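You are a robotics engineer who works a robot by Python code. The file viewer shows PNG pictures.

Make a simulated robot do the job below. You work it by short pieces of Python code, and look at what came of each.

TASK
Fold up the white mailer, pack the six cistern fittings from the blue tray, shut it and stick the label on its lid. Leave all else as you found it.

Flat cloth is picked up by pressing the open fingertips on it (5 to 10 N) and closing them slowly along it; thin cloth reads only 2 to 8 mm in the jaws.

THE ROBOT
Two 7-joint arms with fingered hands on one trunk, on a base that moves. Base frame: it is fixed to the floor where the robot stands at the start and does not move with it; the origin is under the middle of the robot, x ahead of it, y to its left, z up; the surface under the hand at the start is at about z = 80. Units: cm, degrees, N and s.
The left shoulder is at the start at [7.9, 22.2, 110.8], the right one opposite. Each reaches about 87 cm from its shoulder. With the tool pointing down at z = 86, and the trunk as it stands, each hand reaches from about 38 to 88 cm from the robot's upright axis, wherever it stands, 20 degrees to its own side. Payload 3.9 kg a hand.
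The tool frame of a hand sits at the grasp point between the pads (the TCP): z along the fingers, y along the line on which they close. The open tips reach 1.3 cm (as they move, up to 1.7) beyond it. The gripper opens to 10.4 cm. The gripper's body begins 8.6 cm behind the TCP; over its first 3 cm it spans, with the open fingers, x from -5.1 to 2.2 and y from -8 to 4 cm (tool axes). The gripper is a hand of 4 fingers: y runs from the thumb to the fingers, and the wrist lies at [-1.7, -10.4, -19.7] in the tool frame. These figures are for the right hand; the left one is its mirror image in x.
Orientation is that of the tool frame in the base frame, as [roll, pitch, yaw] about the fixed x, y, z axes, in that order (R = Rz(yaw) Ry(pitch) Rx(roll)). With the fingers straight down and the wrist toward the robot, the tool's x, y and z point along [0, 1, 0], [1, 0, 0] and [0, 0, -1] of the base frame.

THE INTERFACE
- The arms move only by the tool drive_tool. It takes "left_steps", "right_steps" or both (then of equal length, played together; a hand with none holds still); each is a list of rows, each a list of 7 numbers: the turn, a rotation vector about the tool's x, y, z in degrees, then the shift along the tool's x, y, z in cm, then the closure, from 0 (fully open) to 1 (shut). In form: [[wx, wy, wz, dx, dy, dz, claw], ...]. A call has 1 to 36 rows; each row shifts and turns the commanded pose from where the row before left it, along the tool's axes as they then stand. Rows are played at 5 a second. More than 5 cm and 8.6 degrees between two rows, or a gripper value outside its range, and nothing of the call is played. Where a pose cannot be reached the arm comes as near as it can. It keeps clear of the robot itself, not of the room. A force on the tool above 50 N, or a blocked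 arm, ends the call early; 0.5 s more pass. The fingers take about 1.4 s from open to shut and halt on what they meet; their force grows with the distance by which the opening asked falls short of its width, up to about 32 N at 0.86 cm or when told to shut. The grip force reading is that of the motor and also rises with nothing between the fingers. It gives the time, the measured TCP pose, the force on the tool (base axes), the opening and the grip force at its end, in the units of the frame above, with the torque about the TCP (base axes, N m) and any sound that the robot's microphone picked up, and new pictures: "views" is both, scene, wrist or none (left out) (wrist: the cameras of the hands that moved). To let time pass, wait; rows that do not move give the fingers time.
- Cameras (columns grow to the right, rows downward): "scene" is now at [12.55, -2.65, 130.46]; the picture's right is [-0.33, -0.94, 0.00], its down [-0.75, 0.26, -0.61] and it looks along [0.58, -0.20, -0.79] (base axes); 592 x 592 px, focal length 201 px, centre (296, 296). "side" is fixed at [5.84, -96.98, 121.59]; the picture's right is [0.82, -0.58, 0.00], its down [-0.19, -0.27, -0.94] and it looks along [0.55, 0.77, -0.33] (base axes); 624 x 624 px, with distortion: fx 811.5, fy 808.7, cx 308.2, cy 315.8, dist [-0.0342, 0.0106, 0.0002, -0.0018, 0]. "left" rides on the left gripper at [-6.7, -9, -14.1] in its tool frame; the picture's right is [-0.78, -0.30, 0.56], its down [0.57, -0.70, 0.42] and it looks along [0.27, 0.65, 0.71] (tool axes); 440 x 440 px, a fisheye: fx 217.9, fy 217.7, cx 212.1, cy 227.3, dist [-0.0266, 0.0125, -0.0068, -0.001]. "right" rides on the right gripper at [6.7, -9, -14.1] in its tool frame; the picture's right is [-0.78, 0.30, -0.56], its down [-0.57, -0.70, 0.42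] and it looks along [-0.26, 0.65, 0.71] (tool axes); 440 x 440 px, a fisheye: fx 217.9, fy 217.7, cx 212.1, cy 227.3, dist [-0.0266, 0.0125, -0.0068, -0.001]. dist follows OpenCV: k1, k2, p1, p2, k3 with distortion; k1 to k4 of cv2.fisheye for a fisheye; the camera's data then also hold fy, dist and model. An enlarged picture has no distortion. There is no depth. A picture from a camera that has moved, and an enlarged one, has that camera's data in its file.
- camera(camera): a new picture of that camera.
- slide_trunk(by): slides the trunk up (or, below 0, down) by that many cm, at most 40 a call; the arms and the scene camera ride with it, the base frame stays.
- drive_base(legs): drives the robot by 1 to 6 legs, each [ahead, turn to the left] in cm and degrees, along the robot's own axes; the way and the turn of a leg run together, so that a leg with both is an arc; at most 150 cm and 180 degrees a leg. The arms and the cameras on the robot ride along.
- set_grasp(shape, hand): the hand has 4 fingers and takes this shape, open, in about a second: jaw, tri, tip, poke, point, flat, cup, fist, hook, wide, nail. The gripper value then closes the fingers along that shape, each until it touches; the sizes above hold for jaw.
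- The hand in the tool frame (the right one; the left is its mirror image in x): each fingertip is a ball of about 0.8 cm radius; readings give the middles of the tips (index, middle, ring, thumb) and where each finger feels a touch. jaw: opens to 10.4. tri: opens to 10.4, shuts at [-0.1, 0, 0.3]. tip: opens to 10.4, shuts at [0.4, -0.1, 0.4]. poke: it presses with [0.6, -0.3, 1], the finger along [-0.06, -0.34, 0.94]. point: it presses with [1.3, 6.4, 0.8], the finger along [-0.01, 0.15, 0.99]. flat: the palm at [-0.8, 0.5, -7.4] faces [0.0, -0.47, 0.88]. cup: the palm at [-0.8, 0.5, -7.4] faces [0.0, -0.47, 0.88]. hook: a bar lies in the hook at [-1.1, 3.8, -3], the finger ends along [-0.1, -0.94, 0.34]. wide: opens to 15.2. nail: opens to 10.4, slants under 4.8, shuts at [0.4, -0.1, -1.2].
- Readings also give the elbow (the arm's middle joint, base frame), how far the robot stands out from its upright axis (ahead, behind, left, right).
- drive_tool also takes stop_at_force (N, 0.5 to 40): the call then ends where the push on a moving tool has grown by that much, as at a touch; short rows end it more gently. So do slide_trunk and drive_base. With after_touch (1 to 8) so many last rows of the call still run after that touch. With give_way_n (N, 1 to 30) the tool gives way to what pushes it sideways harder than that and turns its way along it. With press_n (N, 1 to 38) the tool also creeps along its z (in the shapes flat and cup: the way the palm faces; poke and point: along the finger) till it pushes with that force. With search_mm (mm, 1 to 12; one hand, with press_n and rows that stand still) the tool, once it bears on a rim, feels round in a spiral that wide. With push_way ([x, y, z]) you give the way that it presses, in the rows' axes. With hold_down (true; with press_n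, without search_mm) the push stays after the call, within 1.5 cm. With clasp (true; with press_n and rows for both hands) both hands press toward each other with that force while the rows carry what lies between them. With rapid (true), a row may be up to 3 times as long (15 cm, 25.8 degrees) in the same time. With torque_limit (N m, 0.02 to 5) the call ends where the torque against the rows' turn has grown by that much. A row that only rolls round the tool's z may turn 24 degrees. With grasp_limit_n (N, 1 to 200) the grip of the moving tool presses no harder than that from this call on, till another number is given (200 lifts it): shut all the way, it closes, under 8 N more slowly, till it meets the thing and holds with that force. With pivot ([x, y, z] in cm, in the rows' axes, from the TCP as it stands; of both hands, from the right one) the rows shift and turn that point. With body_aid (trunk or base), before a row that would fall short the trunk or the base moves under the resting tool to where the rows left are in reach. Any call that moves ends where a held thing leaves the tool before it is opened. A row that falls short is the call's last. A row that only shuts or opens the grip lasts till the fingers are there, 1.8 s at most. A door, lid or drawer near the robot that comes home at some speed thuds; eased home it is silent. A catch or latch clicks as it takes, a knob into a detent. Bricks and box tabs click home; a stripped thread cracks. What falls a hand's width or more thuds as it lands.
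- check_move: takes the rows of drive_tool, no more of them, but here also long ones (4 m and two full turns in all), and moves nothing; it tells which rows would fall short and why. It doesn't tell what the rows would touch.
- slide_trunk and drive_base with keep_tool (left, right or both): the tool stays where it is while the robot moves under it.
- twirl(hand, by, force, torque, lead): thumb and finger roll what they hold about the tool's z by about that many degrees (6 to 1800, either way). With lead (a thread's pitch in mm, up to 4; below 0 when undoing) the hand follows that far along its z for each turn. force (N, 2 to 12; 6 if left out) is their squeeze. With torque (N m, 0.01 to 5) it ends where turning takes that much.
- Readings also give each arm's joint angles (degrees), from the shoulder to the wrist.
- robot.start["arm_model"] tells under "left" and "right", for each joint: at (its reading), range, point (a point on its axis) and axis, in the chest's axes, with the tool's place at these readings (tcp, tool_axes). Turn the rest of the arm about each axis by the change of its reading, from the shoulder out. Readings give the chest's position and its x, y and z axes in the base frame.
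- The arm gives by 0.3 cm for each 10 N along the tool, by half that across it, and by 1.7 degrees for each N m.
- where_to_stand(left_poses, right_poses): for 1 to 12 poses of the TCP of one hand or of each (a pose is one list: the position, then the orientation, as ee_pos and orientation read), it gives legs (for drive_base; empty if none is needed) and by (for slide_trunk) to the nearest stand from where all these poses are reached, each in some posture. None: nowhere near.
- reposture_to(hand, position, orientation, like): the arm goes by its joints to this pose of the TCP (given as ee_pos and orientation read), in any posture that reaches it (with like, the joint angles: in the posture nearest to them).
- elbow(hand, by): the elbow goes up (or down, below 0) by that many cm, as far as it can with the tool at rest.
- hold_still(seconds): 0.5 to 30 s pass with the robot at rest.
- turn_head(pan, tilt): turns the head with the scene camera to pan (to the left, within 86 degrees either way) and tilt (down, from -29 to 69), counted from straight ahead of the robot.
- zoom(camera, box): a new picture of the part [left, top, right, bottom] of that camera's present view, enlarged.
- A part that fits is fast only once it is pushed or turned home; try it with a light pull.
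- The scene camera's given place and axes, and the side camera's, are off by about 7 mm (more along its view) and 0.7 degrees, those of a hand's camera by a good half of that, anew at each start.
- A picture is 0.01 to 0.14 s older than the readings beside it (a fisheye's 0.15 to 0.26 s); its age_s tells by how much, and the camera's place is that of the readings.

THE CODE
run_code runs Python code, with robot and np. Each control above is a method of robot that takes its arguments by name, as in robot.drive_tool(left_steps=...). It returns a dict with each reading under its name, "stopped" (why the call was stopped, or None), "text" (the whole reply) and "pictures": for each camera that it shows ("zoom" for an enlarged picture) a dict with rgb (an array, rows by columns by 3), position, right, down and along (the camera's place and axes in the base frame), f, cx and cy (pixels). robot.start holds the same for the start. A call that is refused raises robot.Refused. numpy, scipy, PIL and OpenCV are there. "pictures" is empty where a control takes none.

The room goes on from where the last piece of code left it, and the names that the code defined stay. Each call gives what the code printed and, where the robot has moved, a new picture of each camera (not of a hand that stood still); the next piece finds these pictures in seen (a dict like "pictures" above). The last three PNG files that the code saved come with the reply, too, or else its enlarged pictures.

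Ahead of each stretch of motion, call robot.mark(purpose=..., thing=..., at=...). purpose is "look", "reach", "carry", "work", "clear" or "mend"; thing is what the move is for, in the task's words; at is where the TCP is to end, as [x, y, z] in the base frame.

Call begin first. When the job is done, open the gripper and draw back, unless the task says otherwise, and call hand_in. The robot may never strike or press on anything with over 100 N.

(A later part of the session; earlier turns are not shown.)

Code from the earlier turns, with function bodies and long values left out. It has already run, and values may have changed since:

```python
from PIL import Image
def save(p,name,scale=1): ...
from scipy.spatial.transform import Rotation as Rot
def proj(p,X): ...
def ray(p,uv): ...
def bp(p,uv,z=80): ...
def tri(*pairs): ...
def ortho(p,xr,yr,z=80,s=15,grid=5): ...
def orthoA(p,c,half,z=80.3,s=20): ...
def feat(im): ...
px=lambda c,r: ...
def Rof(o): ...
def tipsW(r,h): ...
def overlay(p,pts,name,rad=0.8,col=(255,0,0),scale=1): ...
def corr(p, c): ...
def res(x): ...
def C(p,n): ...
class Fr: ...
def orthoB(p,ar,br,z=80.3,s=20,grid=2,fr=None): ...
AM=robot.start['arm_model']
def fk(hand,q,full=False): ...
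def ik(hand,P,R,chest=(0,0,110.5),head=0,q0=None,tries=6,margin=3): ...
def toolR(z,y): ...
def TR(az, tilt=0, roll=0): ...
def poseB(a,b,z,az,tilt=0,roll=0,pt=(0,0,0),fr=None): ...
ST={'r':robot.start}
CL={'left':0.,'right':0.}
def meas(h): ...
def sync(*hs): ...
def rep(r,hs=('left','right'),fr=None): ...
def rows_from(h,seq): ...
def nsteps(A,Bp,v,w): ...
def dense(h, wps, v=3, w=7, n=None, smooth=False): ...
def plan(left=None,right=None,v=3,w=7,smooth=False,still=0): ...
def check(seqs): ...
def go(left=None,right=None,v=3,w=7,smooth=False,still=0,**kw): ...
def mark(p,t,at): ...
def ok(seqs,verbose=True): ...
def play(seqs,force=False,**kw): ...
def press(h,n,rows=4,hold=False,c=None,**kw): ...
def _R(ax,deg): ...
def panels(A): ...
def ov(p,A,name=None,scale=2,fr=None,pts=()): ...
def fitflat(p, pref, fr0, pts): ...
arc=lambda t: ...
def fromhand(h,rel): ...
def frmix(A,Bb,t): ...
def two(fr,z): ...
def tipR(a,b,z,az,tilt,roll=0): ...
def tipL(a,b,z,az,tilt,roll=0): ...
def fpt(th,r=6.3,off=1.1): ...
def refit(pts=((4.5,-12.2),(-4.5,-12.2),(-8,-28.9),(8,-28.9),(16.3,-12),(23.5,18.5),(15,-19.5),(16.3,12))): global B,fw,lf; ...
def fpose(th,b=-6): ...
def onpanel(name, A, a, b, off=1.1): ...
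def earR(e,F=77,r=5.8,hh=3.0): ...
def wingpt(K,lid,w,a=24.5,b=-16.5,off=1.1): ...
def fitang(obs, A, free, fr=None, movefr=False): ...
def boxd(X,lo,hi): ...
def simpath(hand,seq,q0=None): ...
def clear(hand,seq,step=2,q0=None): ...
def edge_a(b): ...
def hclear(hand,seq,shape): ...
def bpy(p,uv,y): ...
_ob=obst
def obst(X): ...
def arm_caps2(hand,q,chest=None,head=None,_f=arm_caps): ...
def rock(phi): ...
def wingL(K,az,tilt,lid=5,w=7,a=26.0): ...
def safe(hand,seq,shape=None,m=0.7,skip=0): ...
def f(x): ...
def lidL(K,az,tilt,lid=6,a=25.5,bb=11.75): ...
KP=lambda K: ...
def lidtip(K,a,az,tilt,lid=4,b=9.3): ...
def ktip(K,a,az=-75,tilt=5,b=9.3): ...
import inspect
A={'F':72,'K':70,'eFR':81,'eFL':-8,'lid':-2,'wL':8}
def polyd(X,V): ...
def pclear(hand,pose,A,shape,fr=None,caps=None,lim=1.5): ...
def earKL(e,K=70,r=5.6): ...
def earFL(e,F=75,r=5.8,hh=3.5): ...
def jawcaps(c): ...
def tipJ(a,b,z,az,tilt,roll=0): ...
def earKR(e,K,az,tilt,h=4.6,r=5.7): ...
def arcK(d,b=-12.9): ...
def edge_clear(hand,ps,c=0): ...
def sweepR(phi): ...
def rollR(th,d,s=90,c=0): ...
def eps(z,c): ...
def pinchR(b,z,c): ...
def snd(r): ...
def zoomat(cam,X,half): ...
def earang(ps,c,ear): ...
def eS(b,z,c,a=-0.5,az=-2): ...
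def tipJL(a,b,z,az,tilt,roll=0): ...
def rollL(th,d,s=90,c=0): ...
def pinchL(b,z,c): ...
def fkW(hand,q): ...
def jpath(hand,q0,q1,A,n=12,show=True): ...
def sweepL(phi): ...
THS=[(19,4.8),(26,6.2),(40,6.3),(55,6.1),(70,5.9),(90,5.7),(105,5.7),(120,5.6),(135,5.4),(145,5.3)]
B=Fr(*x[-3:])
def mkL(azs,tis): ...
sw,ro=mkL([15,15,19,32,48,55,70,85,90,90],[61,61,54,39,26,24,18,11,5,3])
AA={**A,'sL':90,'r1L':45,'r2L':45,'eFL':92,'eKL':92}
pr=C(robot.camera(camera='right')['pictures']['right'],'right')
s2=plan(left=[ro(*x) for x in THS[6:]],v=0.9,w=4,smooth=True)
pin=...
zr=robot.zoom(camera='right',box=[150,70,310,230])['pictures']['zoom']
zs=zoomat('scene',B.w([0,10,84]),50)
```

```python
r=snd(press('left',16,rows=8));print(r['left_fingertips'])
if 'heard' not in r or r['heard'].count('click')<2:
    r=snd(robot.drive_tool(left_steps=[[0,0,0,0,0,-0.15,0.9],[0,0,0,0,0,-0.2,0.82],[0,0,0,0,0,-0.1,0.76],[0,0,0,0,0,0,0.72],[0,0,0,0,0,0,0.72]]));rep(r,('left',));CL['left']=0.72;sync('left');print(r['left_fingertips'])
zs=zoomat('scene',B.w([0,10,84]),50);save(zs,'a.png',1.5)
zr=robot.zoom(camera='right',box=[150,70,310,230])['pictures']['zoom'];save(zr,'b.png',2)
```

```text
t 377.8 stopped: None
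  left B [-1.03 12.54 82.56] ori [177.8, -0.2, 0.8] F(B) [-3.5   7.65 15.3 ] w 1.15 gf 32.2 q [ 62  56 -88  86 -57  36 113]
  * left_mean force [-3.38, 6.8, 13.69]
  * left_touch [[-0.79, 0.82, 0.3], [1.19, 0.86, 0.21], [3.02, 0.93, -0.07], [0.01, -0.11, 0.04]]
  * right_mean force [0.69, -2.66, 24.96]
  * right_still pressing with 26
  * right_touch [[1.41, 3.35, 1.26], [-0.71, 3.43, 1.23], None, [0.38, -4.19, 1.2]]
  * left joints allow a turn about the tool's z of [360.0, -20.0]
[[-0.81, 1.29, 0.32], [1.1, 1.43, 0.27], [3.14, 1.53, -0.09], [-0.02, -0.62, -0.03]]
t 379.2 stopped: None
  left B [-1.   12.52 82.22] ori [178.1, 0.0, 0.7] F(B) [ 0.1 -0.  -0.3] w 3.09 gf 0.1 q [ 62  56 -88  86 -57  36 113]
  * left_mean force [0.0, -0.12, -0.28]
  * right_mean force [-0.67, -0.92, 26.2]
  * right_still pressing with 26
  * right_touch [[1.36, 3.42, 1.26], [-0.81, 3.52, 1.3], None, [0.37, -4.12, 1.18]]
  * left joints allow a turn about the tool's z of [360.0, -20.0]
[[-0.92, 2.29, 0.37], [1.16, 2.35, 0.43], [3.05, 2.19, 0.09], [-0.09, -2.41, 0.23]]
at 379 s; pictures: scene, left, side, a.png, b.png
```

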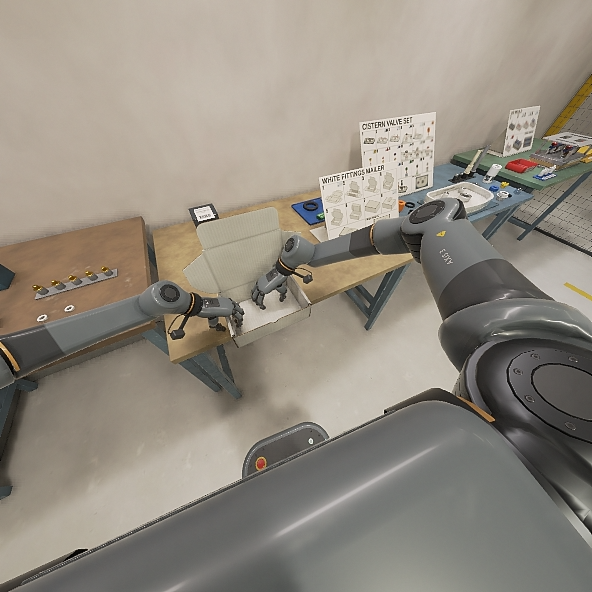

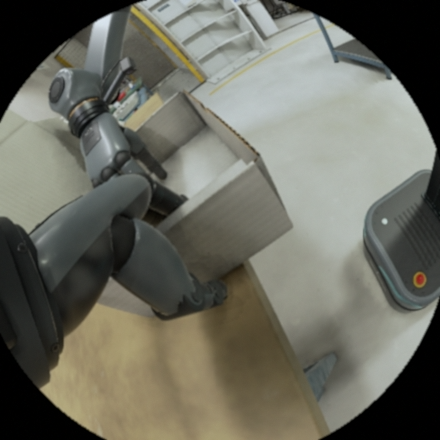

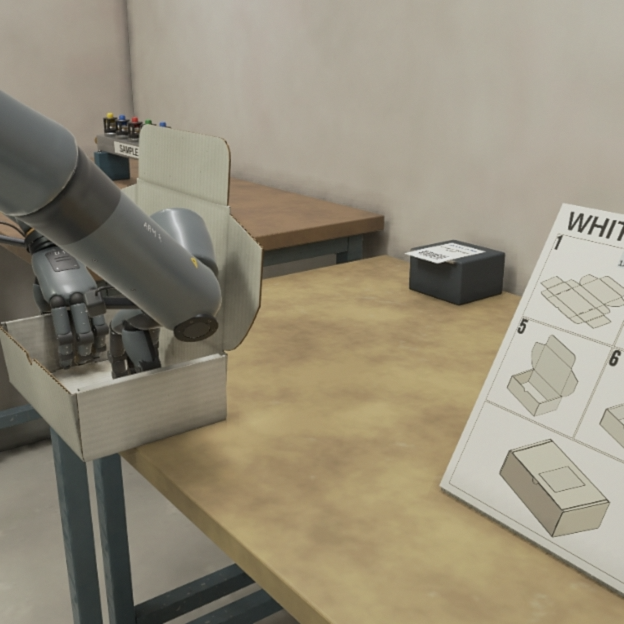

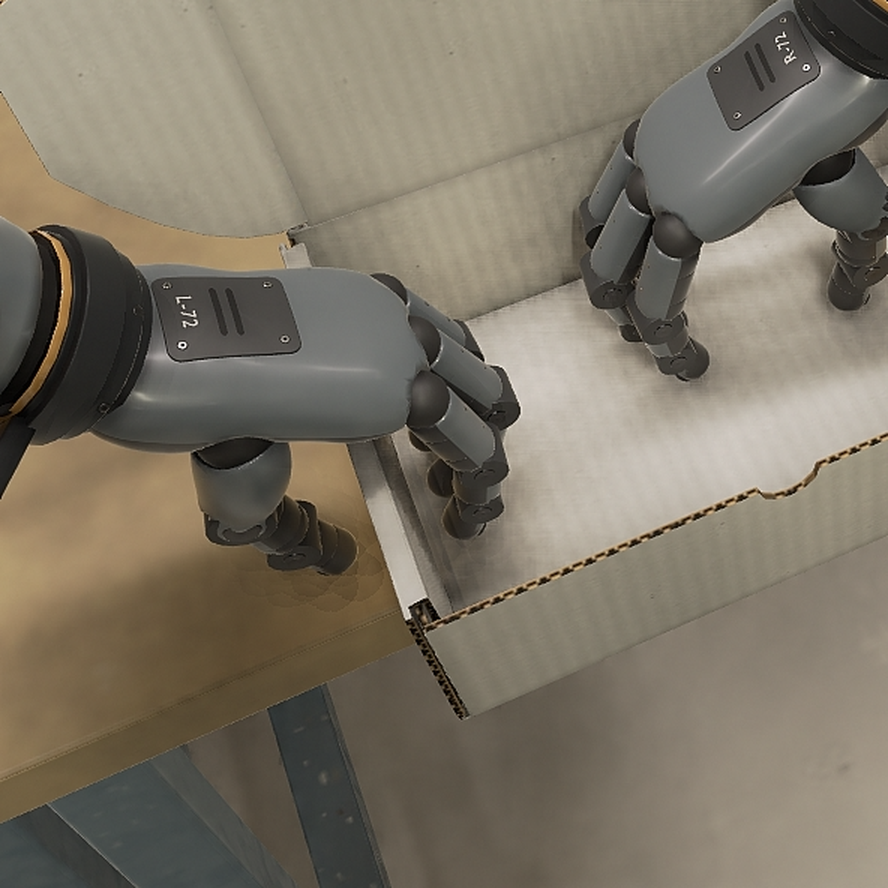

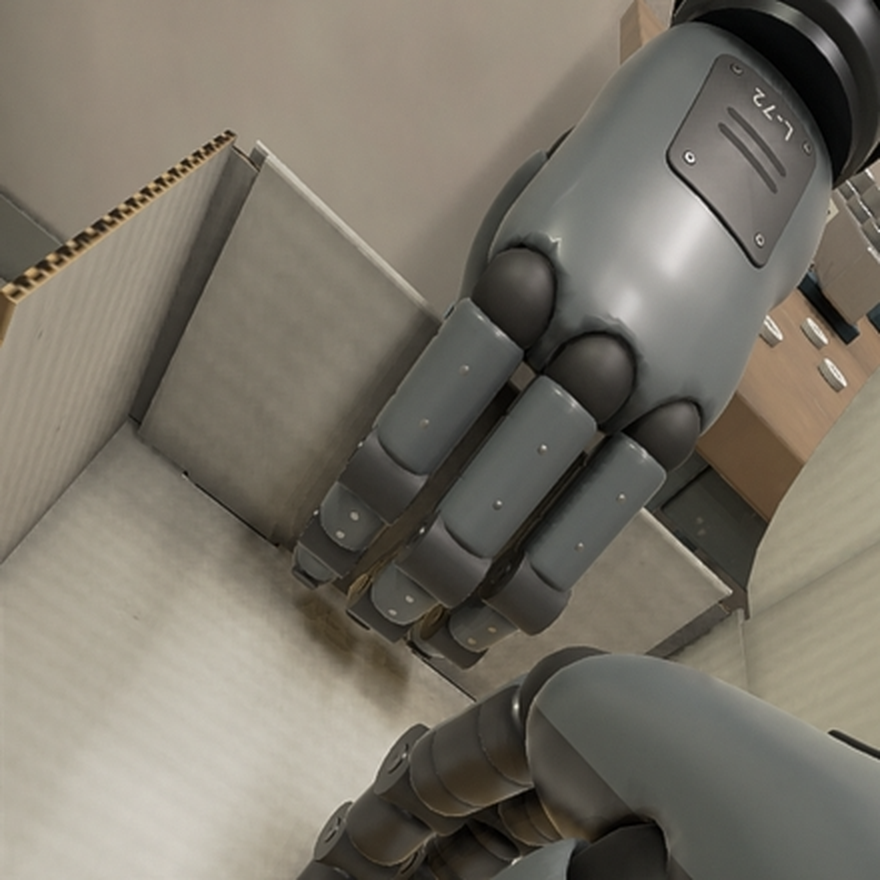

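```python
zr=snd(robot.zoom(camera='right',box=[172,140,222,190]))['pictures']['zoom'];save(zr,'a.png',2)
zs=zoomat('scene',B.w([-7,12.5,85]),16);zs2=zoomat('scene',B.w([-6,-12.5,84]),16)
im=np.hstack([zs['rgb'],zs2['rgb']]);Image.fromarray(im).resize((1480,740),Image.LANCZOS).save('b.png')
zd=zoomat('side',B.w([-6,12.5,85]),52);save(zd,'c.png',1.4)
```

```text
at 379 s; pictures: a.png, b.png, c.png
```

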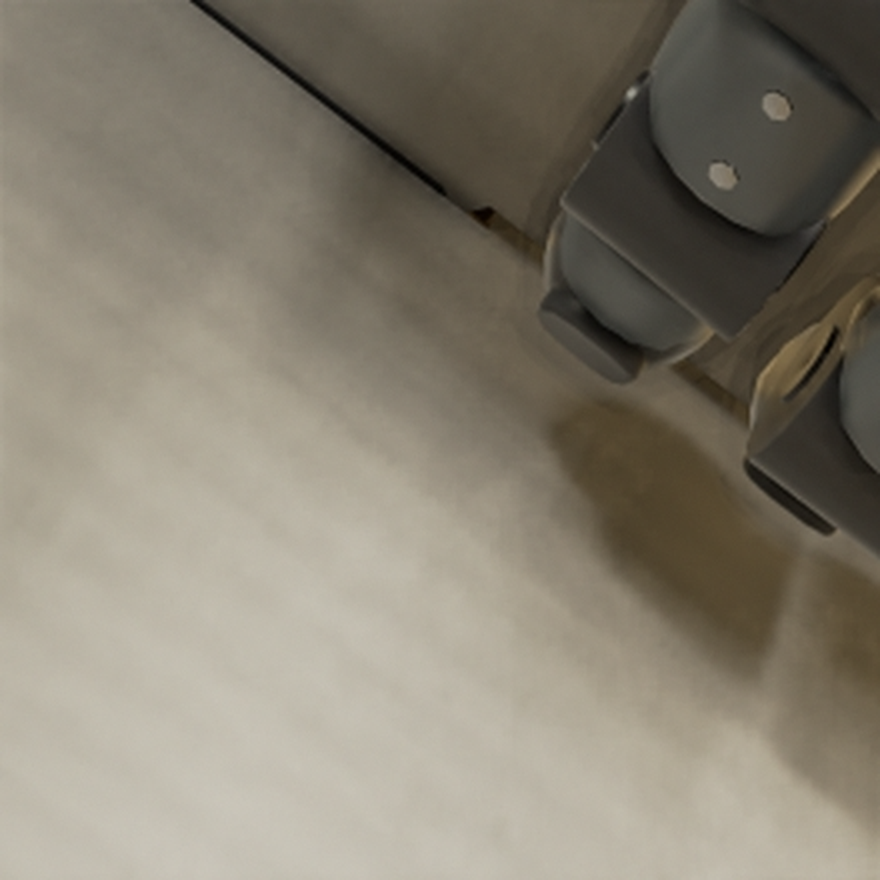

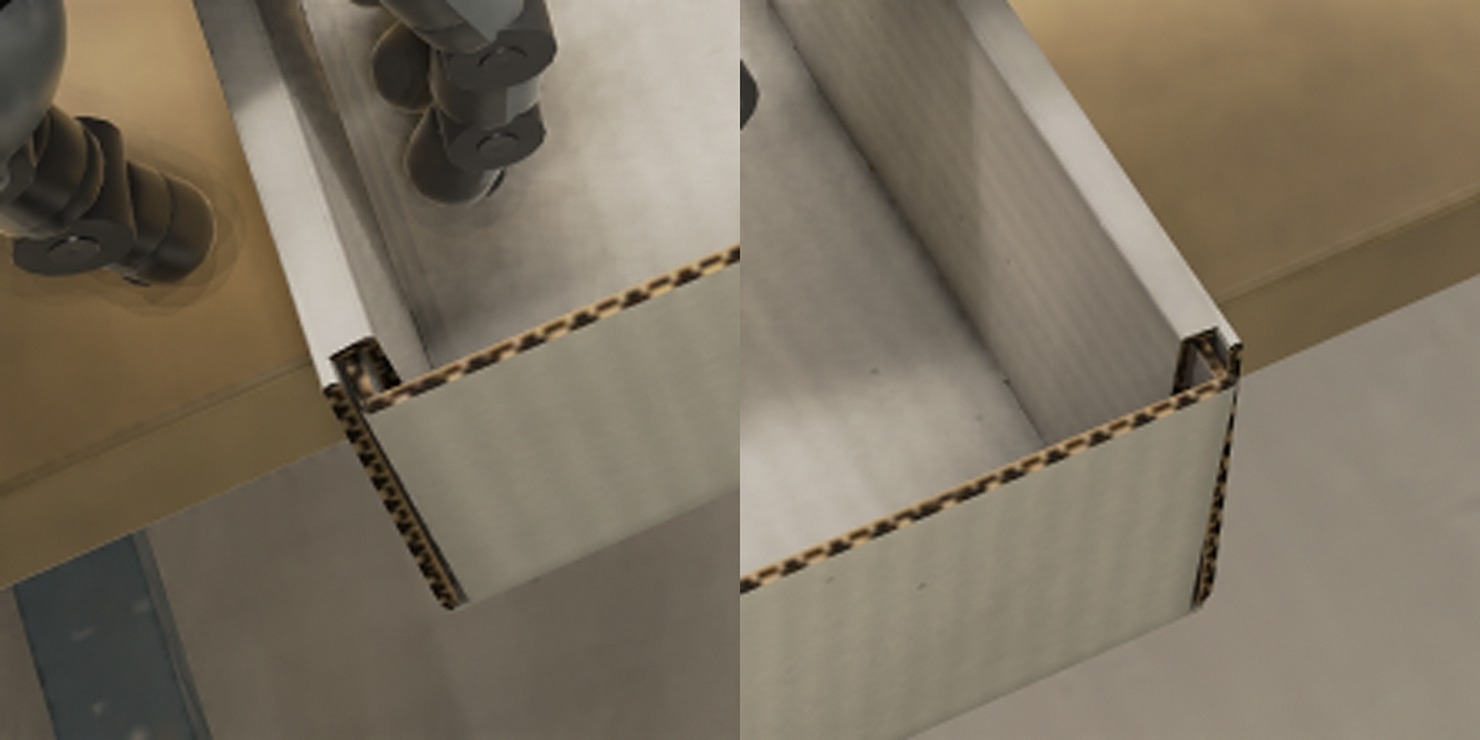

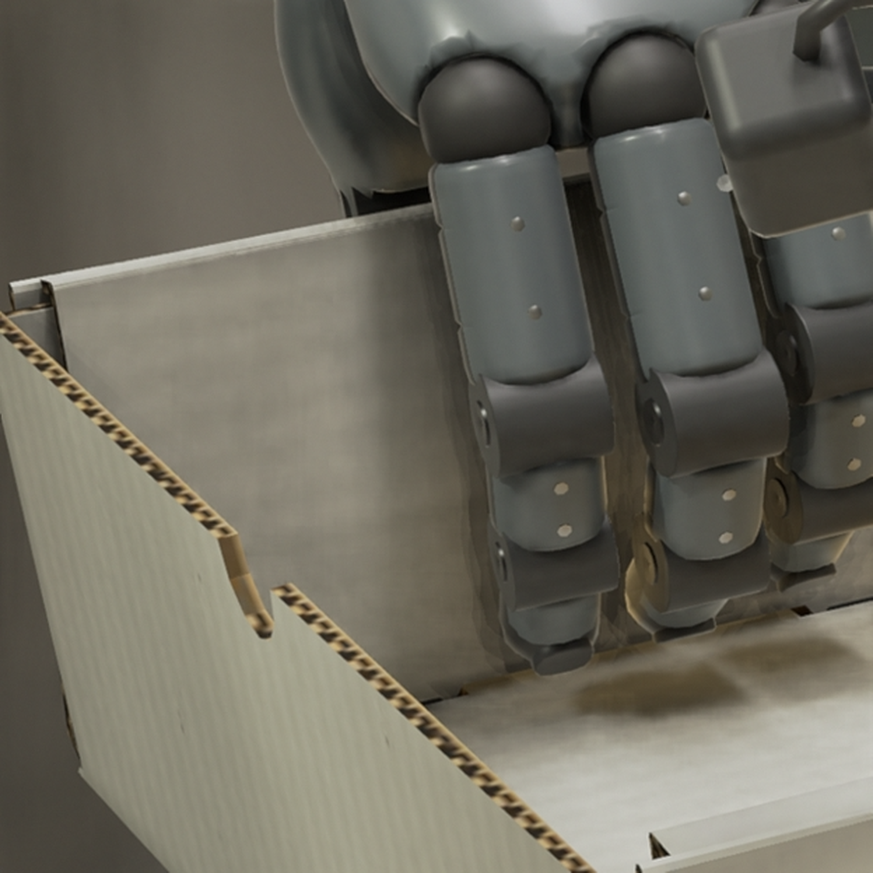

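```python
wp=[(*poseB(-1.0,12.5,89.6,-90,2),0.72),(*poseB(-1.0,13.3,90.5,-90,1),0.72),(*poseB(-1.0,14.6,90.3,-90,0),0.72),(*poseB(-1.0,14.6,89.85,-90,0),0.72)]
s1=plan(left=wp,v=2,w=5,smooth=True,still=1)
mark('work','top of the left side wall, to seat its tabs',wp[-1][0])
r=snd(play(s1));print(B.l(tipsW(r,'left')))
r=snd(press('left',22,rows=10));print(B.l(tipsW(r,'left')))
zd=zoomat('side',B.w([-2,12.5,85]),62);save(zd,'c.png',1.4)
zr=snd(robot.zoom(camera='right',box=[150,70,310,230]))['pictures']['zoom'];save(zr,'b.png',2)
```

```text
t 380.9 stopped: None
  left B [-0.98 14.5  89.93] ori [180.0, 0.0, 0.7] F(B) [ 0.09 -0.5  -0.6 ] w 3.1 gf 0.1 q [ 69  64 -87  94 -58  42 120]
  * right_still pressing with 26
  * right_touch [[1.34, 3.42, 1.3], [-0.86, 3.5, 1.28], None, [0.39, -4.21, 1.23]]
  * left joints allow a turn about the tool's z of [310.0, -30.0]
    left off by [ 0.02 -0.1   0.08] 0.1 deg
[[-1.9  12.21 89.56]
 [ 0.14 12.32 89.54]
 [ 2.07 12.31 89.84]
 [-1.07 16.91 89.7 ]]
t 383.4 stopped: None
  left B [-1.   14.33 89.21] ori [178.7, 0.0, 0.6] F(B) [-2.17  2.33 23.  ] w 3.09 gf 0.0 q [ 68  63 -86  93 -57  41 118]
  * left_mean force [-1.92, 1.17, 17.64]
  * left_touch [[-1.34, 2.11, 1.15], [1.07, 2.12, 1.21], None, None]
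  * right_mean force [1.18, -1.68, 24.99]
  * right_still pressing with 26
  * right_touch [[1.48, 3.37, 1.32], [-0.72, 3.46, 1.26], None, [0.42, -4.21, 1.24]]
  * left joints allow a turn about the tool's z of [360.0, -30.0]
  * heard click, click
  SOUND> heard: click, click
[[-1.9  12.21 88.86]
 [-0.03 12.09 88.85]
 [ 2.04 12.13 89.17]
 [-1.09 16.74 88.93]]
at 383 s; pictures: scene, left, side, c.png, b.png
```

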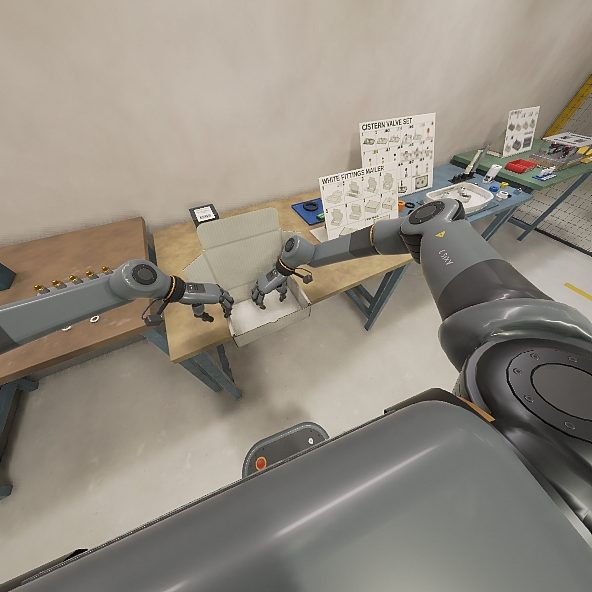

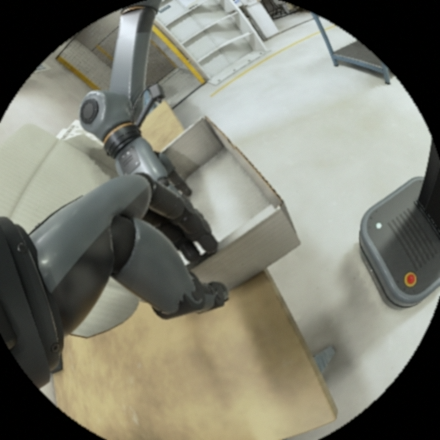

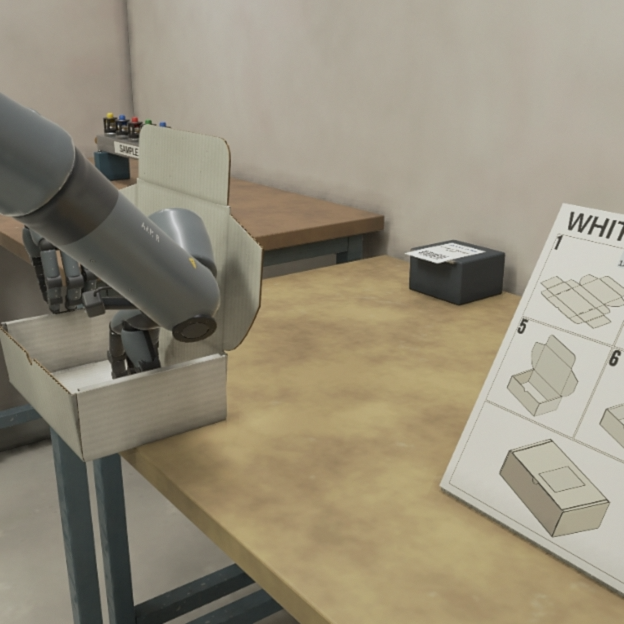

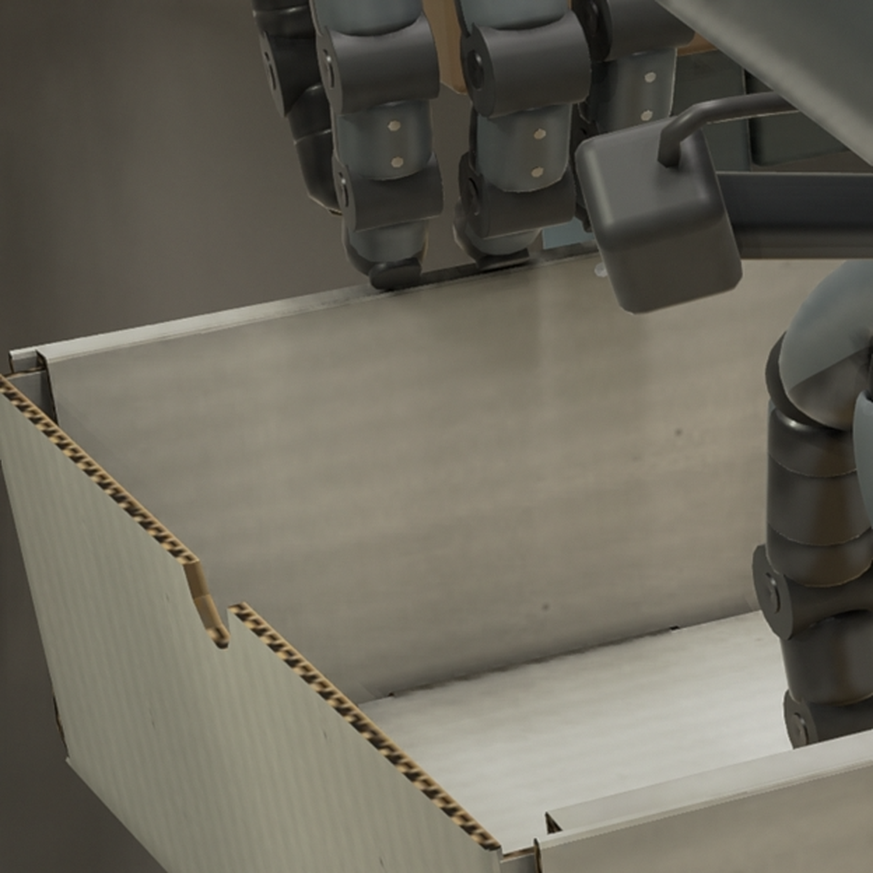

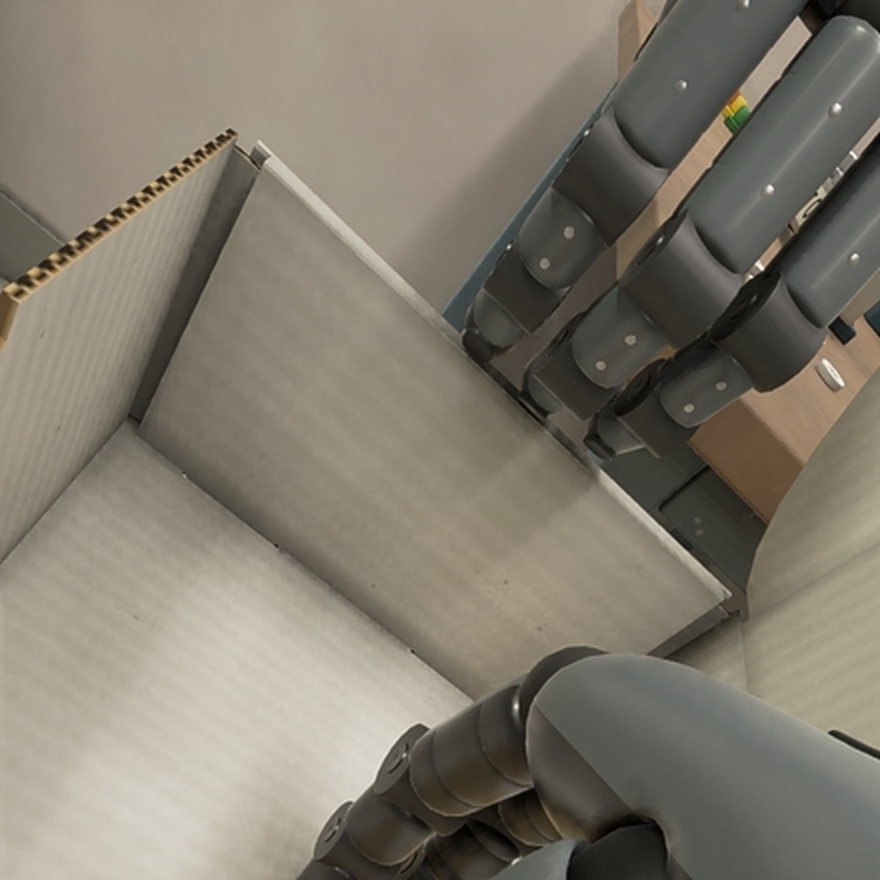

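```python
A.update(sL=90,r1L=90,r2L=90,eFL=90,eKL=90,F=84.5,K=85.5,lid=1)
zt=zoomat('scene',np.array([88,-62,82.]),34);save(zt,'a.png',1.6)
ps=C(robot.camera(camera='scene')['pictures']['scene'],'scene');save(ps,'b.png',1.8)
pr=C(robot.camera(camera='right')['pictures']['right'],'right');pl=C(robot.camera(camera='left')['pictures']['left'],'left')
Image.fromarray(np.hstack([pl['rgb'],pr['rgb']])).resize((1584,792),Image.LANCZOS).save('c.png')
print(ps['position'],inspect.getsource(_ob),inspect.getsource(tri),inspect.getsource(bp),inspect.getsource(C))
print({k:np.round(v,1) for k,v in AM['right'].items() if k in('point','at','tcp')})
```

```text
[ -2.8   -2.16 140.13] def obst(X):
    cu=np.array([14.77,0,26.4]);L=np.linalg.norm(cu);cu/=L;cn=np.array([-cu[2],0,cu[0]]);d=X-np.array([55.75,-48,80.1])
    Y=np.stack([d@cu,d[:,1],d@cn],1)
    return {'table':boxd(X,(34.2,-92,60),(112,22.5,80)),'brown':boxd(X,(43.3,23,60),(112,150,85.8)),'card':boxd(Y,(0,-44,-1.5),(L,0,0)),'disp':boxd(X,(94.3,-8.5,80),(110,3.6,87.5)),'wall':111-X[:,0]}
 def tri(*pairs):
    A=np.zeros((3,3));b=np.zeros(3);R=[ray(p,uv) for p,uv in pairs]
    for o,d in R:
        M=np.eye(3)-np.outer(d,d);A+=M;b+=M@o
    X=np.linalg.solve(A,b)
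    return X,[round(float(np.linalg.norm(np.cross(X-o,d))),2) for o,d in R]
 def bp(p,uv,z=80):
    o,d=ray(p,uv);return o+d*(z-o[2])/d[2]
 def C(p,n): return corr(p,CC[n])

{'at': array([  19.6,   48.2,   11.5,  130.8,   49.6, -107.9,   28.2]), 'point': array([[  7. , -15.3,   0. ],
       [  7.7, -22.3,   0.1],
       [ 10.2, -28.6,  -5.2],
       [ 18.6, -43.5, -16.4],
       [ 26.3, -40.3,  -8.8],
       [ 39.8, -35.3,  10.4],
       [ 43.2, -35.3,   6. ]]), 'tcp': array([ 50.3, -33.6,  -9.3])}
at 383 s; pictures: a.png, b.png, c.png
```

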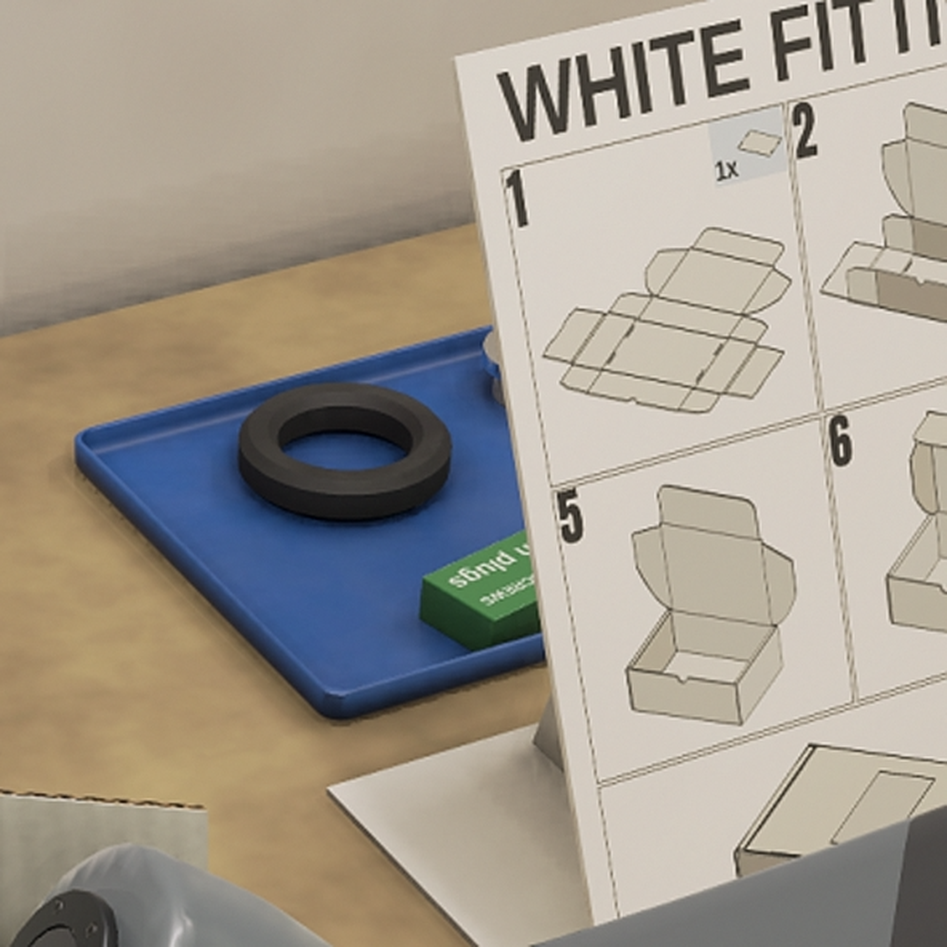

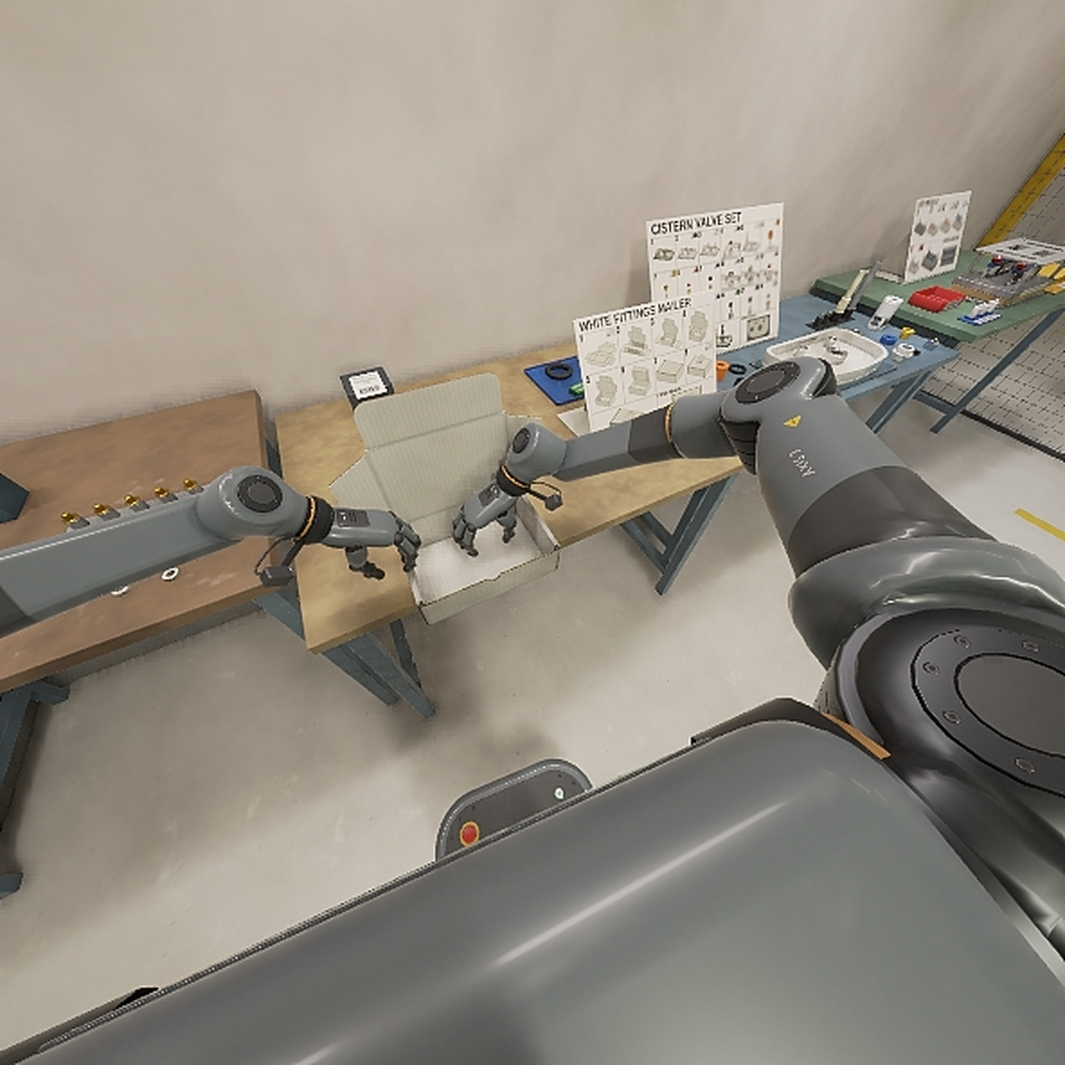

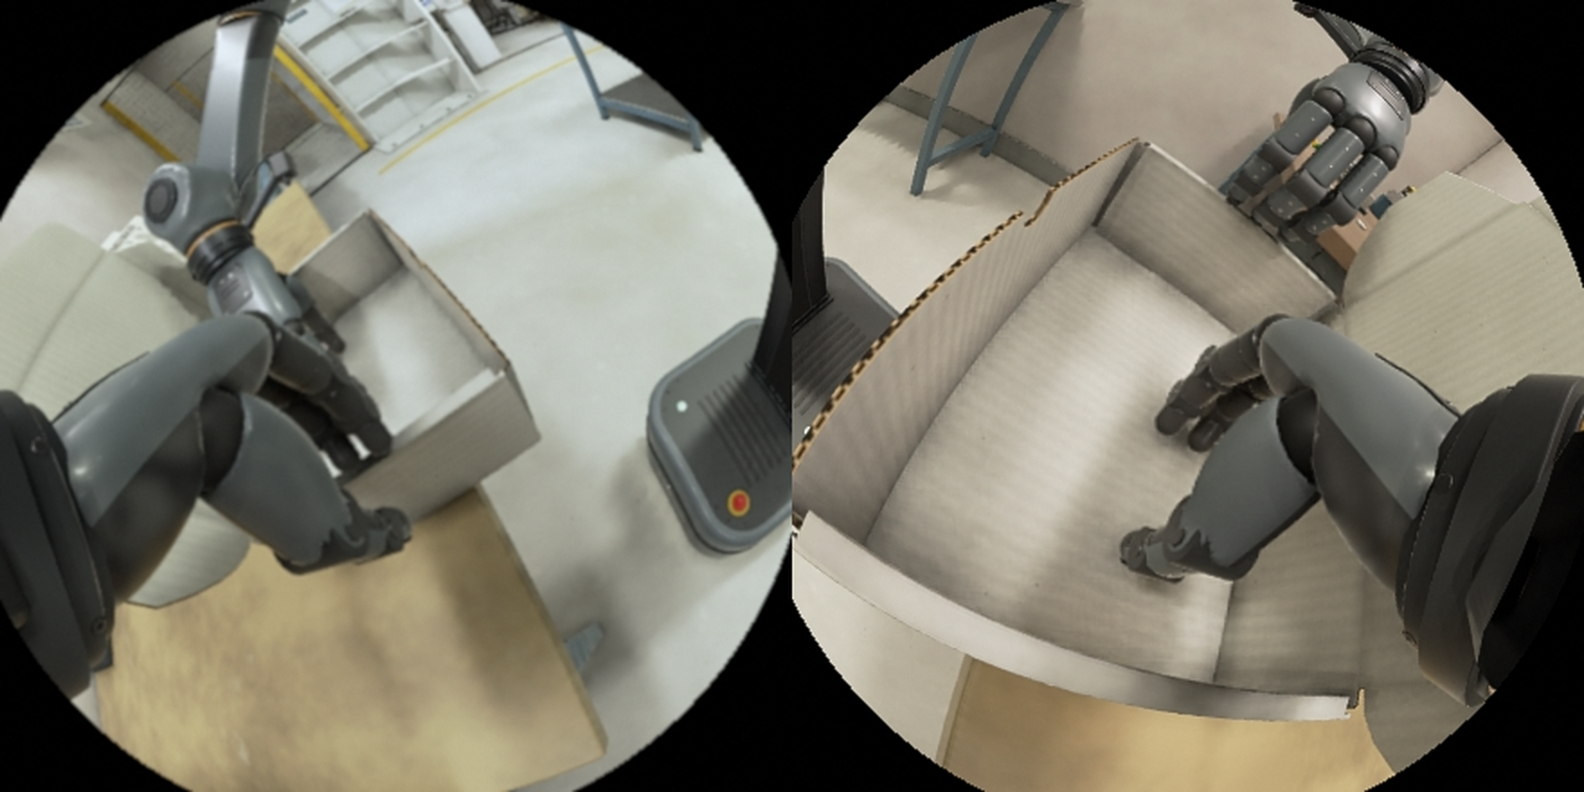

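```python
U=lambda uv,s:(np.array(uv)+.5)/s-.5
RB=Fr(-14.82,2.53,-6.3)
X,e=tri((ps,U((469,832),1.8)),(pl,U((739,502),1.8)));print('red button',RB.l(X),e);zb=X[2]-1
for uv in[(437,840),(450,805),(500,780),(550,760),(585,778)]: print('base',RB.l(bp(ps,U(uv,1.8),zb-2)).round(1))
for uv in[(652,400),(650,440),(700,535),(735,550),(740,322),(755,370),(790,432)]: print('baseL',RB.l(bp(pl,U(uv,1.8),zb-2)).round(1))
for uv in[(428,717),(661,594),(935,432)]: print('leg foot',bp(ps,U(uv,1.8),0).round(1))
for n,uv,z in[('tray BL',(78,432),81.3),('tray FL',(335,700),81.3),('tray back',(490,326),81.3),('tray front',(545,648),81.3),('ring L',(238,445),82),('ring R',(452,455),82),('ring far',(345,383),82.6),('ring near',(345,520),80.4),('green bottom',(476,648),80.4),('green bottom L',(420,618),80.4),('plate',(329,791),80.3),('card TL',(456,57),106.5),('btn',(484,350),84)]:
    print(n,bp(zt,U(uv,1.6),z).round(1))
print(robot.start['stands out'] if 'stands out' in robot.start else '')
for z in(126,128,130,132): print(z,[RB.l(bp(ps,U(uv,1.8),z)).round(1) for uv in[(40,1048),(400,880),(760,718)]])
```

```text
red button [15.06 12.07 26.49] [0.03, 0.03]
base [16.3 20.3 23.5]
base [22.  15.9 23.5]
base [22.8  2.2 23.5]
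base [ 22.6 -12.   23.5]
base [ 15.6 -19.4  23.5]
baseL [ 19.2 -17.1  23.5]
baseL [24.5 -9.7 23.5]
baseL [24.5 12.8 23.5]
baseL [19.1 19.5 23.5]
baseL [-12.9 -20.4  23.5]
baseL [-7.  -8.8 23.5]
baseL [-5.4  7.3 23.5]
leg foot [38.4 18.8  0. ]
leg foot [ 41.5 -85.9   0. ]
leg foot [  58.2 -315.5    0. ]
tray BL [100.2 -49.6  81.3]
tray FL [ 78.1 -49.8  81.3]
tray back [100.6 -69.6  81.3]
tray front [ 77.7 -58.6  81.3]
ring L [ 95.1 -54.4  82. ]
ring R [ 90.6 -61.9  82. ]
ring far [ 96.7 -60.2  82.6]
ring near [ 90.6 -57.   80.4]
green bottom [ 80.1 -57.1  80.4]
green bottom L [ 82.9 -56.2  80.4]
plate [ 74.4 -47.6  80.3]
card TL [ 70.5 -47.9 106.5]
btn [ 94.2 -65.3  84. ]
[59.6, 23.5, 28.6, 51.5]
126 [array([ 12.3,   9. , 126. ]), array([ 12.4,   0.7, 126. ]), array([ 12.4, -11.9, 126. ])]
128 [array([ 12.4,   7.2, 128. ]), array([ 12.4,   0.1, 128. ]), array([ 12.4, -10.7, 128. ])]
130 [array([ 12.4,   5.5, 130. ]), array([ 12.4,  -0.5, 130. ]), array([ 12.4,  -9.5, 130. ])]
132 [array([ 12.4,   3.7, 132. ]), array([ 12.4,  -1. , 132. ]), array([ 12.4,  -8.2, 132. ])]
at 383 s; pictures: none, as the robot has not moved
```

```python
import time
t=time.time();e,q,pts=ik('right',*poseB(0,0,85,0,0),ST['r']['chest position'],-6.3,tries=1);print(time.time()-t,q.round(0))
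print(np.round(AM['right']['axis'],2))
```

```text
0.19076061248779297 [  9.   2. -28. 108.  -9. -80.  24.]
[[ 0.   -0.96  0.3 ]
 [-0.94 -0.1  -0.32]
 [ 0.29 -0.73 -0.62]
 [-0.36 -0.68  0.64]
 [ 0.48  0.45  0.75]
 [ 0.38 -0.88  0.28]
 [ 0.6   0.   -0.8 ]]
at 383 s; pictures: none, as the robot has not moved
```

```python
_M={h:dict(ax=np.array(AM[h]['axis'],float)/np.linalg.norm(AM[h]['axis'],axis=1)[:,None],pt=np.array(AM[h]['point'],float),at=np.array(AM[h]['at'],float),tcp=np.array(AM[h]['tcp'],float),Rt=np.array(AM[h]['tool_axes'],float).T,rg=np.array(AM[h]['range'],float)) for h in('left','right')}
for h,m in _M.items():
    m['K']=np.array([[[0,-a[2],a[1]],[a[2],0,-a[0]],[-a[1],a[0],0]] for a in m['ax']]);m['K2']=m['K']@m['K']
    u,_,vt=np.linalg.svd(m['Rt']);m['Rt']=u@vt
def fkb(h,Q):
    m=_M[h];n=len(Q);R=np.tile(np.eye(3),(n,1,1));t=np.zeros((n,3));pts=np.zeros((n,7,3));axs=np.zeros((n,7,3));th=np.radians(Q-m['at'])
    for i in range(7):
        pts[:,i]=R@m['pt'][i]+t;axs[:,i]=R@m['ax'][i]
        Ri=np.eye(3)+np.sin(th[:,i])[:,None,None]*m['K'][i]+(1-np.cos(th[:,i]))[:,None,None]*m['K2'][i]
        R=R@Ri;t=pts[:,i]-R@m['pt'][i]
    return R@m['tcp']+t,R@m['Rt'],pts,axs
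def ikb(h,P,R,Q0,it=40,mg=4):
    # batched IK in chest coordinates
    Q=np.array(Q0,float);rg=_M[h]['rg']
    for k in range(it):
        p,r,pts,axs=fkb(h,Q);e=np.concatenate([P-p,30*Rot.from_matrix(R@r.transpose(0,2,1)).as_rotvec()],1)
        J=np.concatenate([np.cross(axs,p[:,None]-pts),30*axs],2).transpose(0,2,1)
        for rep_ in range(2):
            dq=np.degrees((J.transpose(0,2,1)@np.linalg.solve(J@J.transpose(0,2,1)+4*np.eye(6),e[...,None]))[...,0])
            bl=((Q<=rg[:,0]+mg+.01)&(dq<0))|((Q>=rg[:,1]-mg-.01)&(dq>0))
            if not bl.any(): break
            J=J*(~bl)[:,None,:]
        dq*=np.minimum(1,18/np.maximum(np.abs(dq).max(1),1e-9))[:,None];Q=np.clip(Q+dq,rg[:,0]+mg,rg[:,1]-mg)
    p,r,pts,axs=fkb(h,Q);e=np.concatenate([P-p,30*Rot.from_matrix(R@r.transpose(0,2,1)).as_rotvec()],1)
    return Q,np.linalg.norm(e,axis=1)
def capsb(h,Q):
    P,R,pts,ax=fkb(h,Q);w=pts[:,5];dot=lambda a,b:(a*b).sum(1)[:,None]
    fe=pts[:,4]+ax[:,4]*dot(w-pts[:,4],ax[:,4]);f0=pts[:,4]+ax[:,4]*dot(pts[:,3]-pts[:,4],ax[:,4]);sx=1 if h=='right' else -1
    T=lambda v:P+R@np.array([v[0]*sx,v[1],v[2]]);u=(w-fe)/np.linalg.norm(w-fe,axis=1)[:,None]
    caps=[(pts[:,1],pts[:,3],5.5),(f0,fe,4.6),(fe,w+u*.8,4.8),(w,T((-1.7,-4.6,-12)),3.5),(T((6.7,-9,-14.1)),T((6.7,-9.8,-15)),2.4),(T((-1,2,-9)),T((-1,-4,-11)),4)]
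    X=np.concatenate([np.stack([a+(b-a)*t for t in np.linspace(0,1,n)],1) for (a,b,_),n in zip(caps,(6,14,4,4,2,3))],1)
    return X,np.concatenate([[c[2]]*n for c,n in zip(caps,(6,14,4,4,2,3))])
def cardd(X):
    cu=np.array([14.77,0,26.4]);L=np.linalg.norm(cu);cu/=L;cn=np.array([-cu[2],0,cu[0]]);d=X-np.array([55.75,-48,80.1])
    Y=np.stack([d@cu,d[...,1],d@cn],-1);return np.linalg.norm(np.maximum(np.maximum(np.array((0,-44,-1.0))-Y,Y-np.array((L,0,0))),0),axis=-1)
def evalposes(h,st,poses,seeds):
    Rc=Rot.from_euler('z',st[2],degrees=True).as_matrix();ch=np.array([st[0],st[1],st[3]])
    P=np.repeat(np.array([(p[0]-ch)@Rc for p in poses]),len(seeds),0);R=np.repeat(np.array([Rc.T@p[1] for p in poses]),len(seeds),0)
    Q,e=ikb(h,P,R,np.tile(seeds,(len(poses),1)),it=30)
    X,rad=capsb(h,Q);X=X@Rc.T+ch
    cl=np.minimum((cardd(X)-rad).min(1),(X[...,2]-80-rad).min(1)+2)
    n=len(seeds);return Q.reshape(-1,n,7),e.reshape(-1,n),cl.reshape(-1,n)
W0=Fr(0,0,0)
items=[(93,-58.2),(81.8,-60),(94,-68),(83,-69),(94,-77),(83,-77)]
oris=[(az,ti) for az in(-90,-60,-30,0,45) for ti in(-20,0,15)]
poses=[poseB(x,y,82,az,ti,fr=W0) for x,y in items for az,ti in oris]
seeds=np.array([[40,20,-20,70,0,-60,20],[70,40,-70,70,20,-50,50],[100,40,-110,60,30,-30,90.]])
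t=time.time()
for st in [(20,-15,0,125),(20,-30,0,125),(20,-30,15,125),(20,-30,15,135),(22,-45,15,125),(22,-45,15,135),(22,-45,15,142),(27,-30,15,135),(27,-40,20,135),(27,-20,20,130)]:
    Q,e,cl=evalposes('right',st,poses,seeds);c=np.where(e<0.3,cl,-99).max(1).reshape(6,-1)
    print(st,[(oris[i.argmax()],round(i.max(),1),int((i>2).sum())) for i in c])
print(time.time()-t)
```

```text
(20, -15, 0, 125) [((-60, 15), np.float64(0.9), 0), ((-90, 15), np.float64(2.0), 0), ((-30, 15), np.float64(-4.1), 0), ((-30, -20), np.float64(-2.0), 0), ((-90, -20), np.float64(-99.0), 0), ((-60, 0), np.float64(-3.9), 0)]
(20, -30, 0, 125) [((45, 0), np.float64(-1.1), 0), ((45, -20), np.float64(-0.5), 0), ((0, 0), np.float64(-3.8), 0), ((45, -20), np.float64(-1.6), 0), ((-30, 0), np.float64(-3.9), 0), ((45, -20), np.float64(-0.9), 0)]
(20, -30, 15, 125) [((45, -20), np.float64(4.4), 5), ((45, -20), np.float64(0.1), 0), ((-30, -20), np.float64(2.9), 3), ((45, -20), np.float64(1.8), 0), ((-60, 0), np.float64(-1.4), 0), ((45, -20), np.float64(0.4), 0)]
(20, -30, 15, 135) [((-30, -20), np.float64(2.5), 1), ((45, -20), np.float64(-0.5), 0), ((0, 0), np.float64(-0.8), 0), ((45, -20), np.float64(1.5), 0), ((-30, 15), np.float64(-4.1), 0), ((0, -20), np.float64(-0.7), 0)]
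(22, -45, 15, 125) [((45, -20), np.float64(6.1), 5), ((45, -20), np.float64(-1.7), 0), ((45, -20), np.float64(5.9), 5), ((45, -20), np.float64(0.4), 0), ((0, -20), np.float64(5.0), 5), ((45, -20), np.float64(1.5), 0)]
(22, -45, 15, 135) [((0, -20), np.float64(4.4), 5), ((45, -20), np.float64(-1.7), 0), ((0, -20), np.float64(5.2), 4), ((45, -20), np.float64(0.2), 0), ((-30, -20), np.float64(3.7), 2), ((45, -20), np.float64(0.6), 0)]
(22, -45, 15, 142) [((0, 0), np.float64(-2.3), 0), ((45, -20), np.float64(-0.6), 0), ((-30, 0), np.float64(-2.2), 0), ((45, -20), np.float64(0.6), 0), ((0, 0), np.float64(-0.7), 0), ((45, -20), np.float64(2.0), 1)]
(27, -30, 15, 135) [((45, -20), np.float64(7.1), 6), ((45, -20), np.float64(-1.2), 0), ((0, -20), np.float64(7.0), 5), ((45, -20), np.float64(2.0), 1), ((-60, -20), np.float64(4.5), 2), ((45, -20), np.float64(3.2), 1)]
(27, -40, 20, 135) [((45, -20), np.float64(7.8), 6), ((45, -20), np.float64(-1.0), 0), ((45, -20), np.float64(7.8), 8), ((45, -20), np.float64(0.0), 0), ((45, -20), np.float64(7.3), 8), ((45, -20), np.float64(2.4), 1)]
(27, -20, 20, 130) [((0, -20), np.float64(7.2), 7), ((45, -20), np.float64(1.4), 0), ((-30, -20), np.float64(6.7), 6), ((45, -20), np.float64(3.5), 1), ((-90, 0), np.float64(2.4), 1), ((45, -20), np.float64(3.1), 1)]
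1.5253732204437256
at 383 s; pictures: none, as the robot has not moved
```

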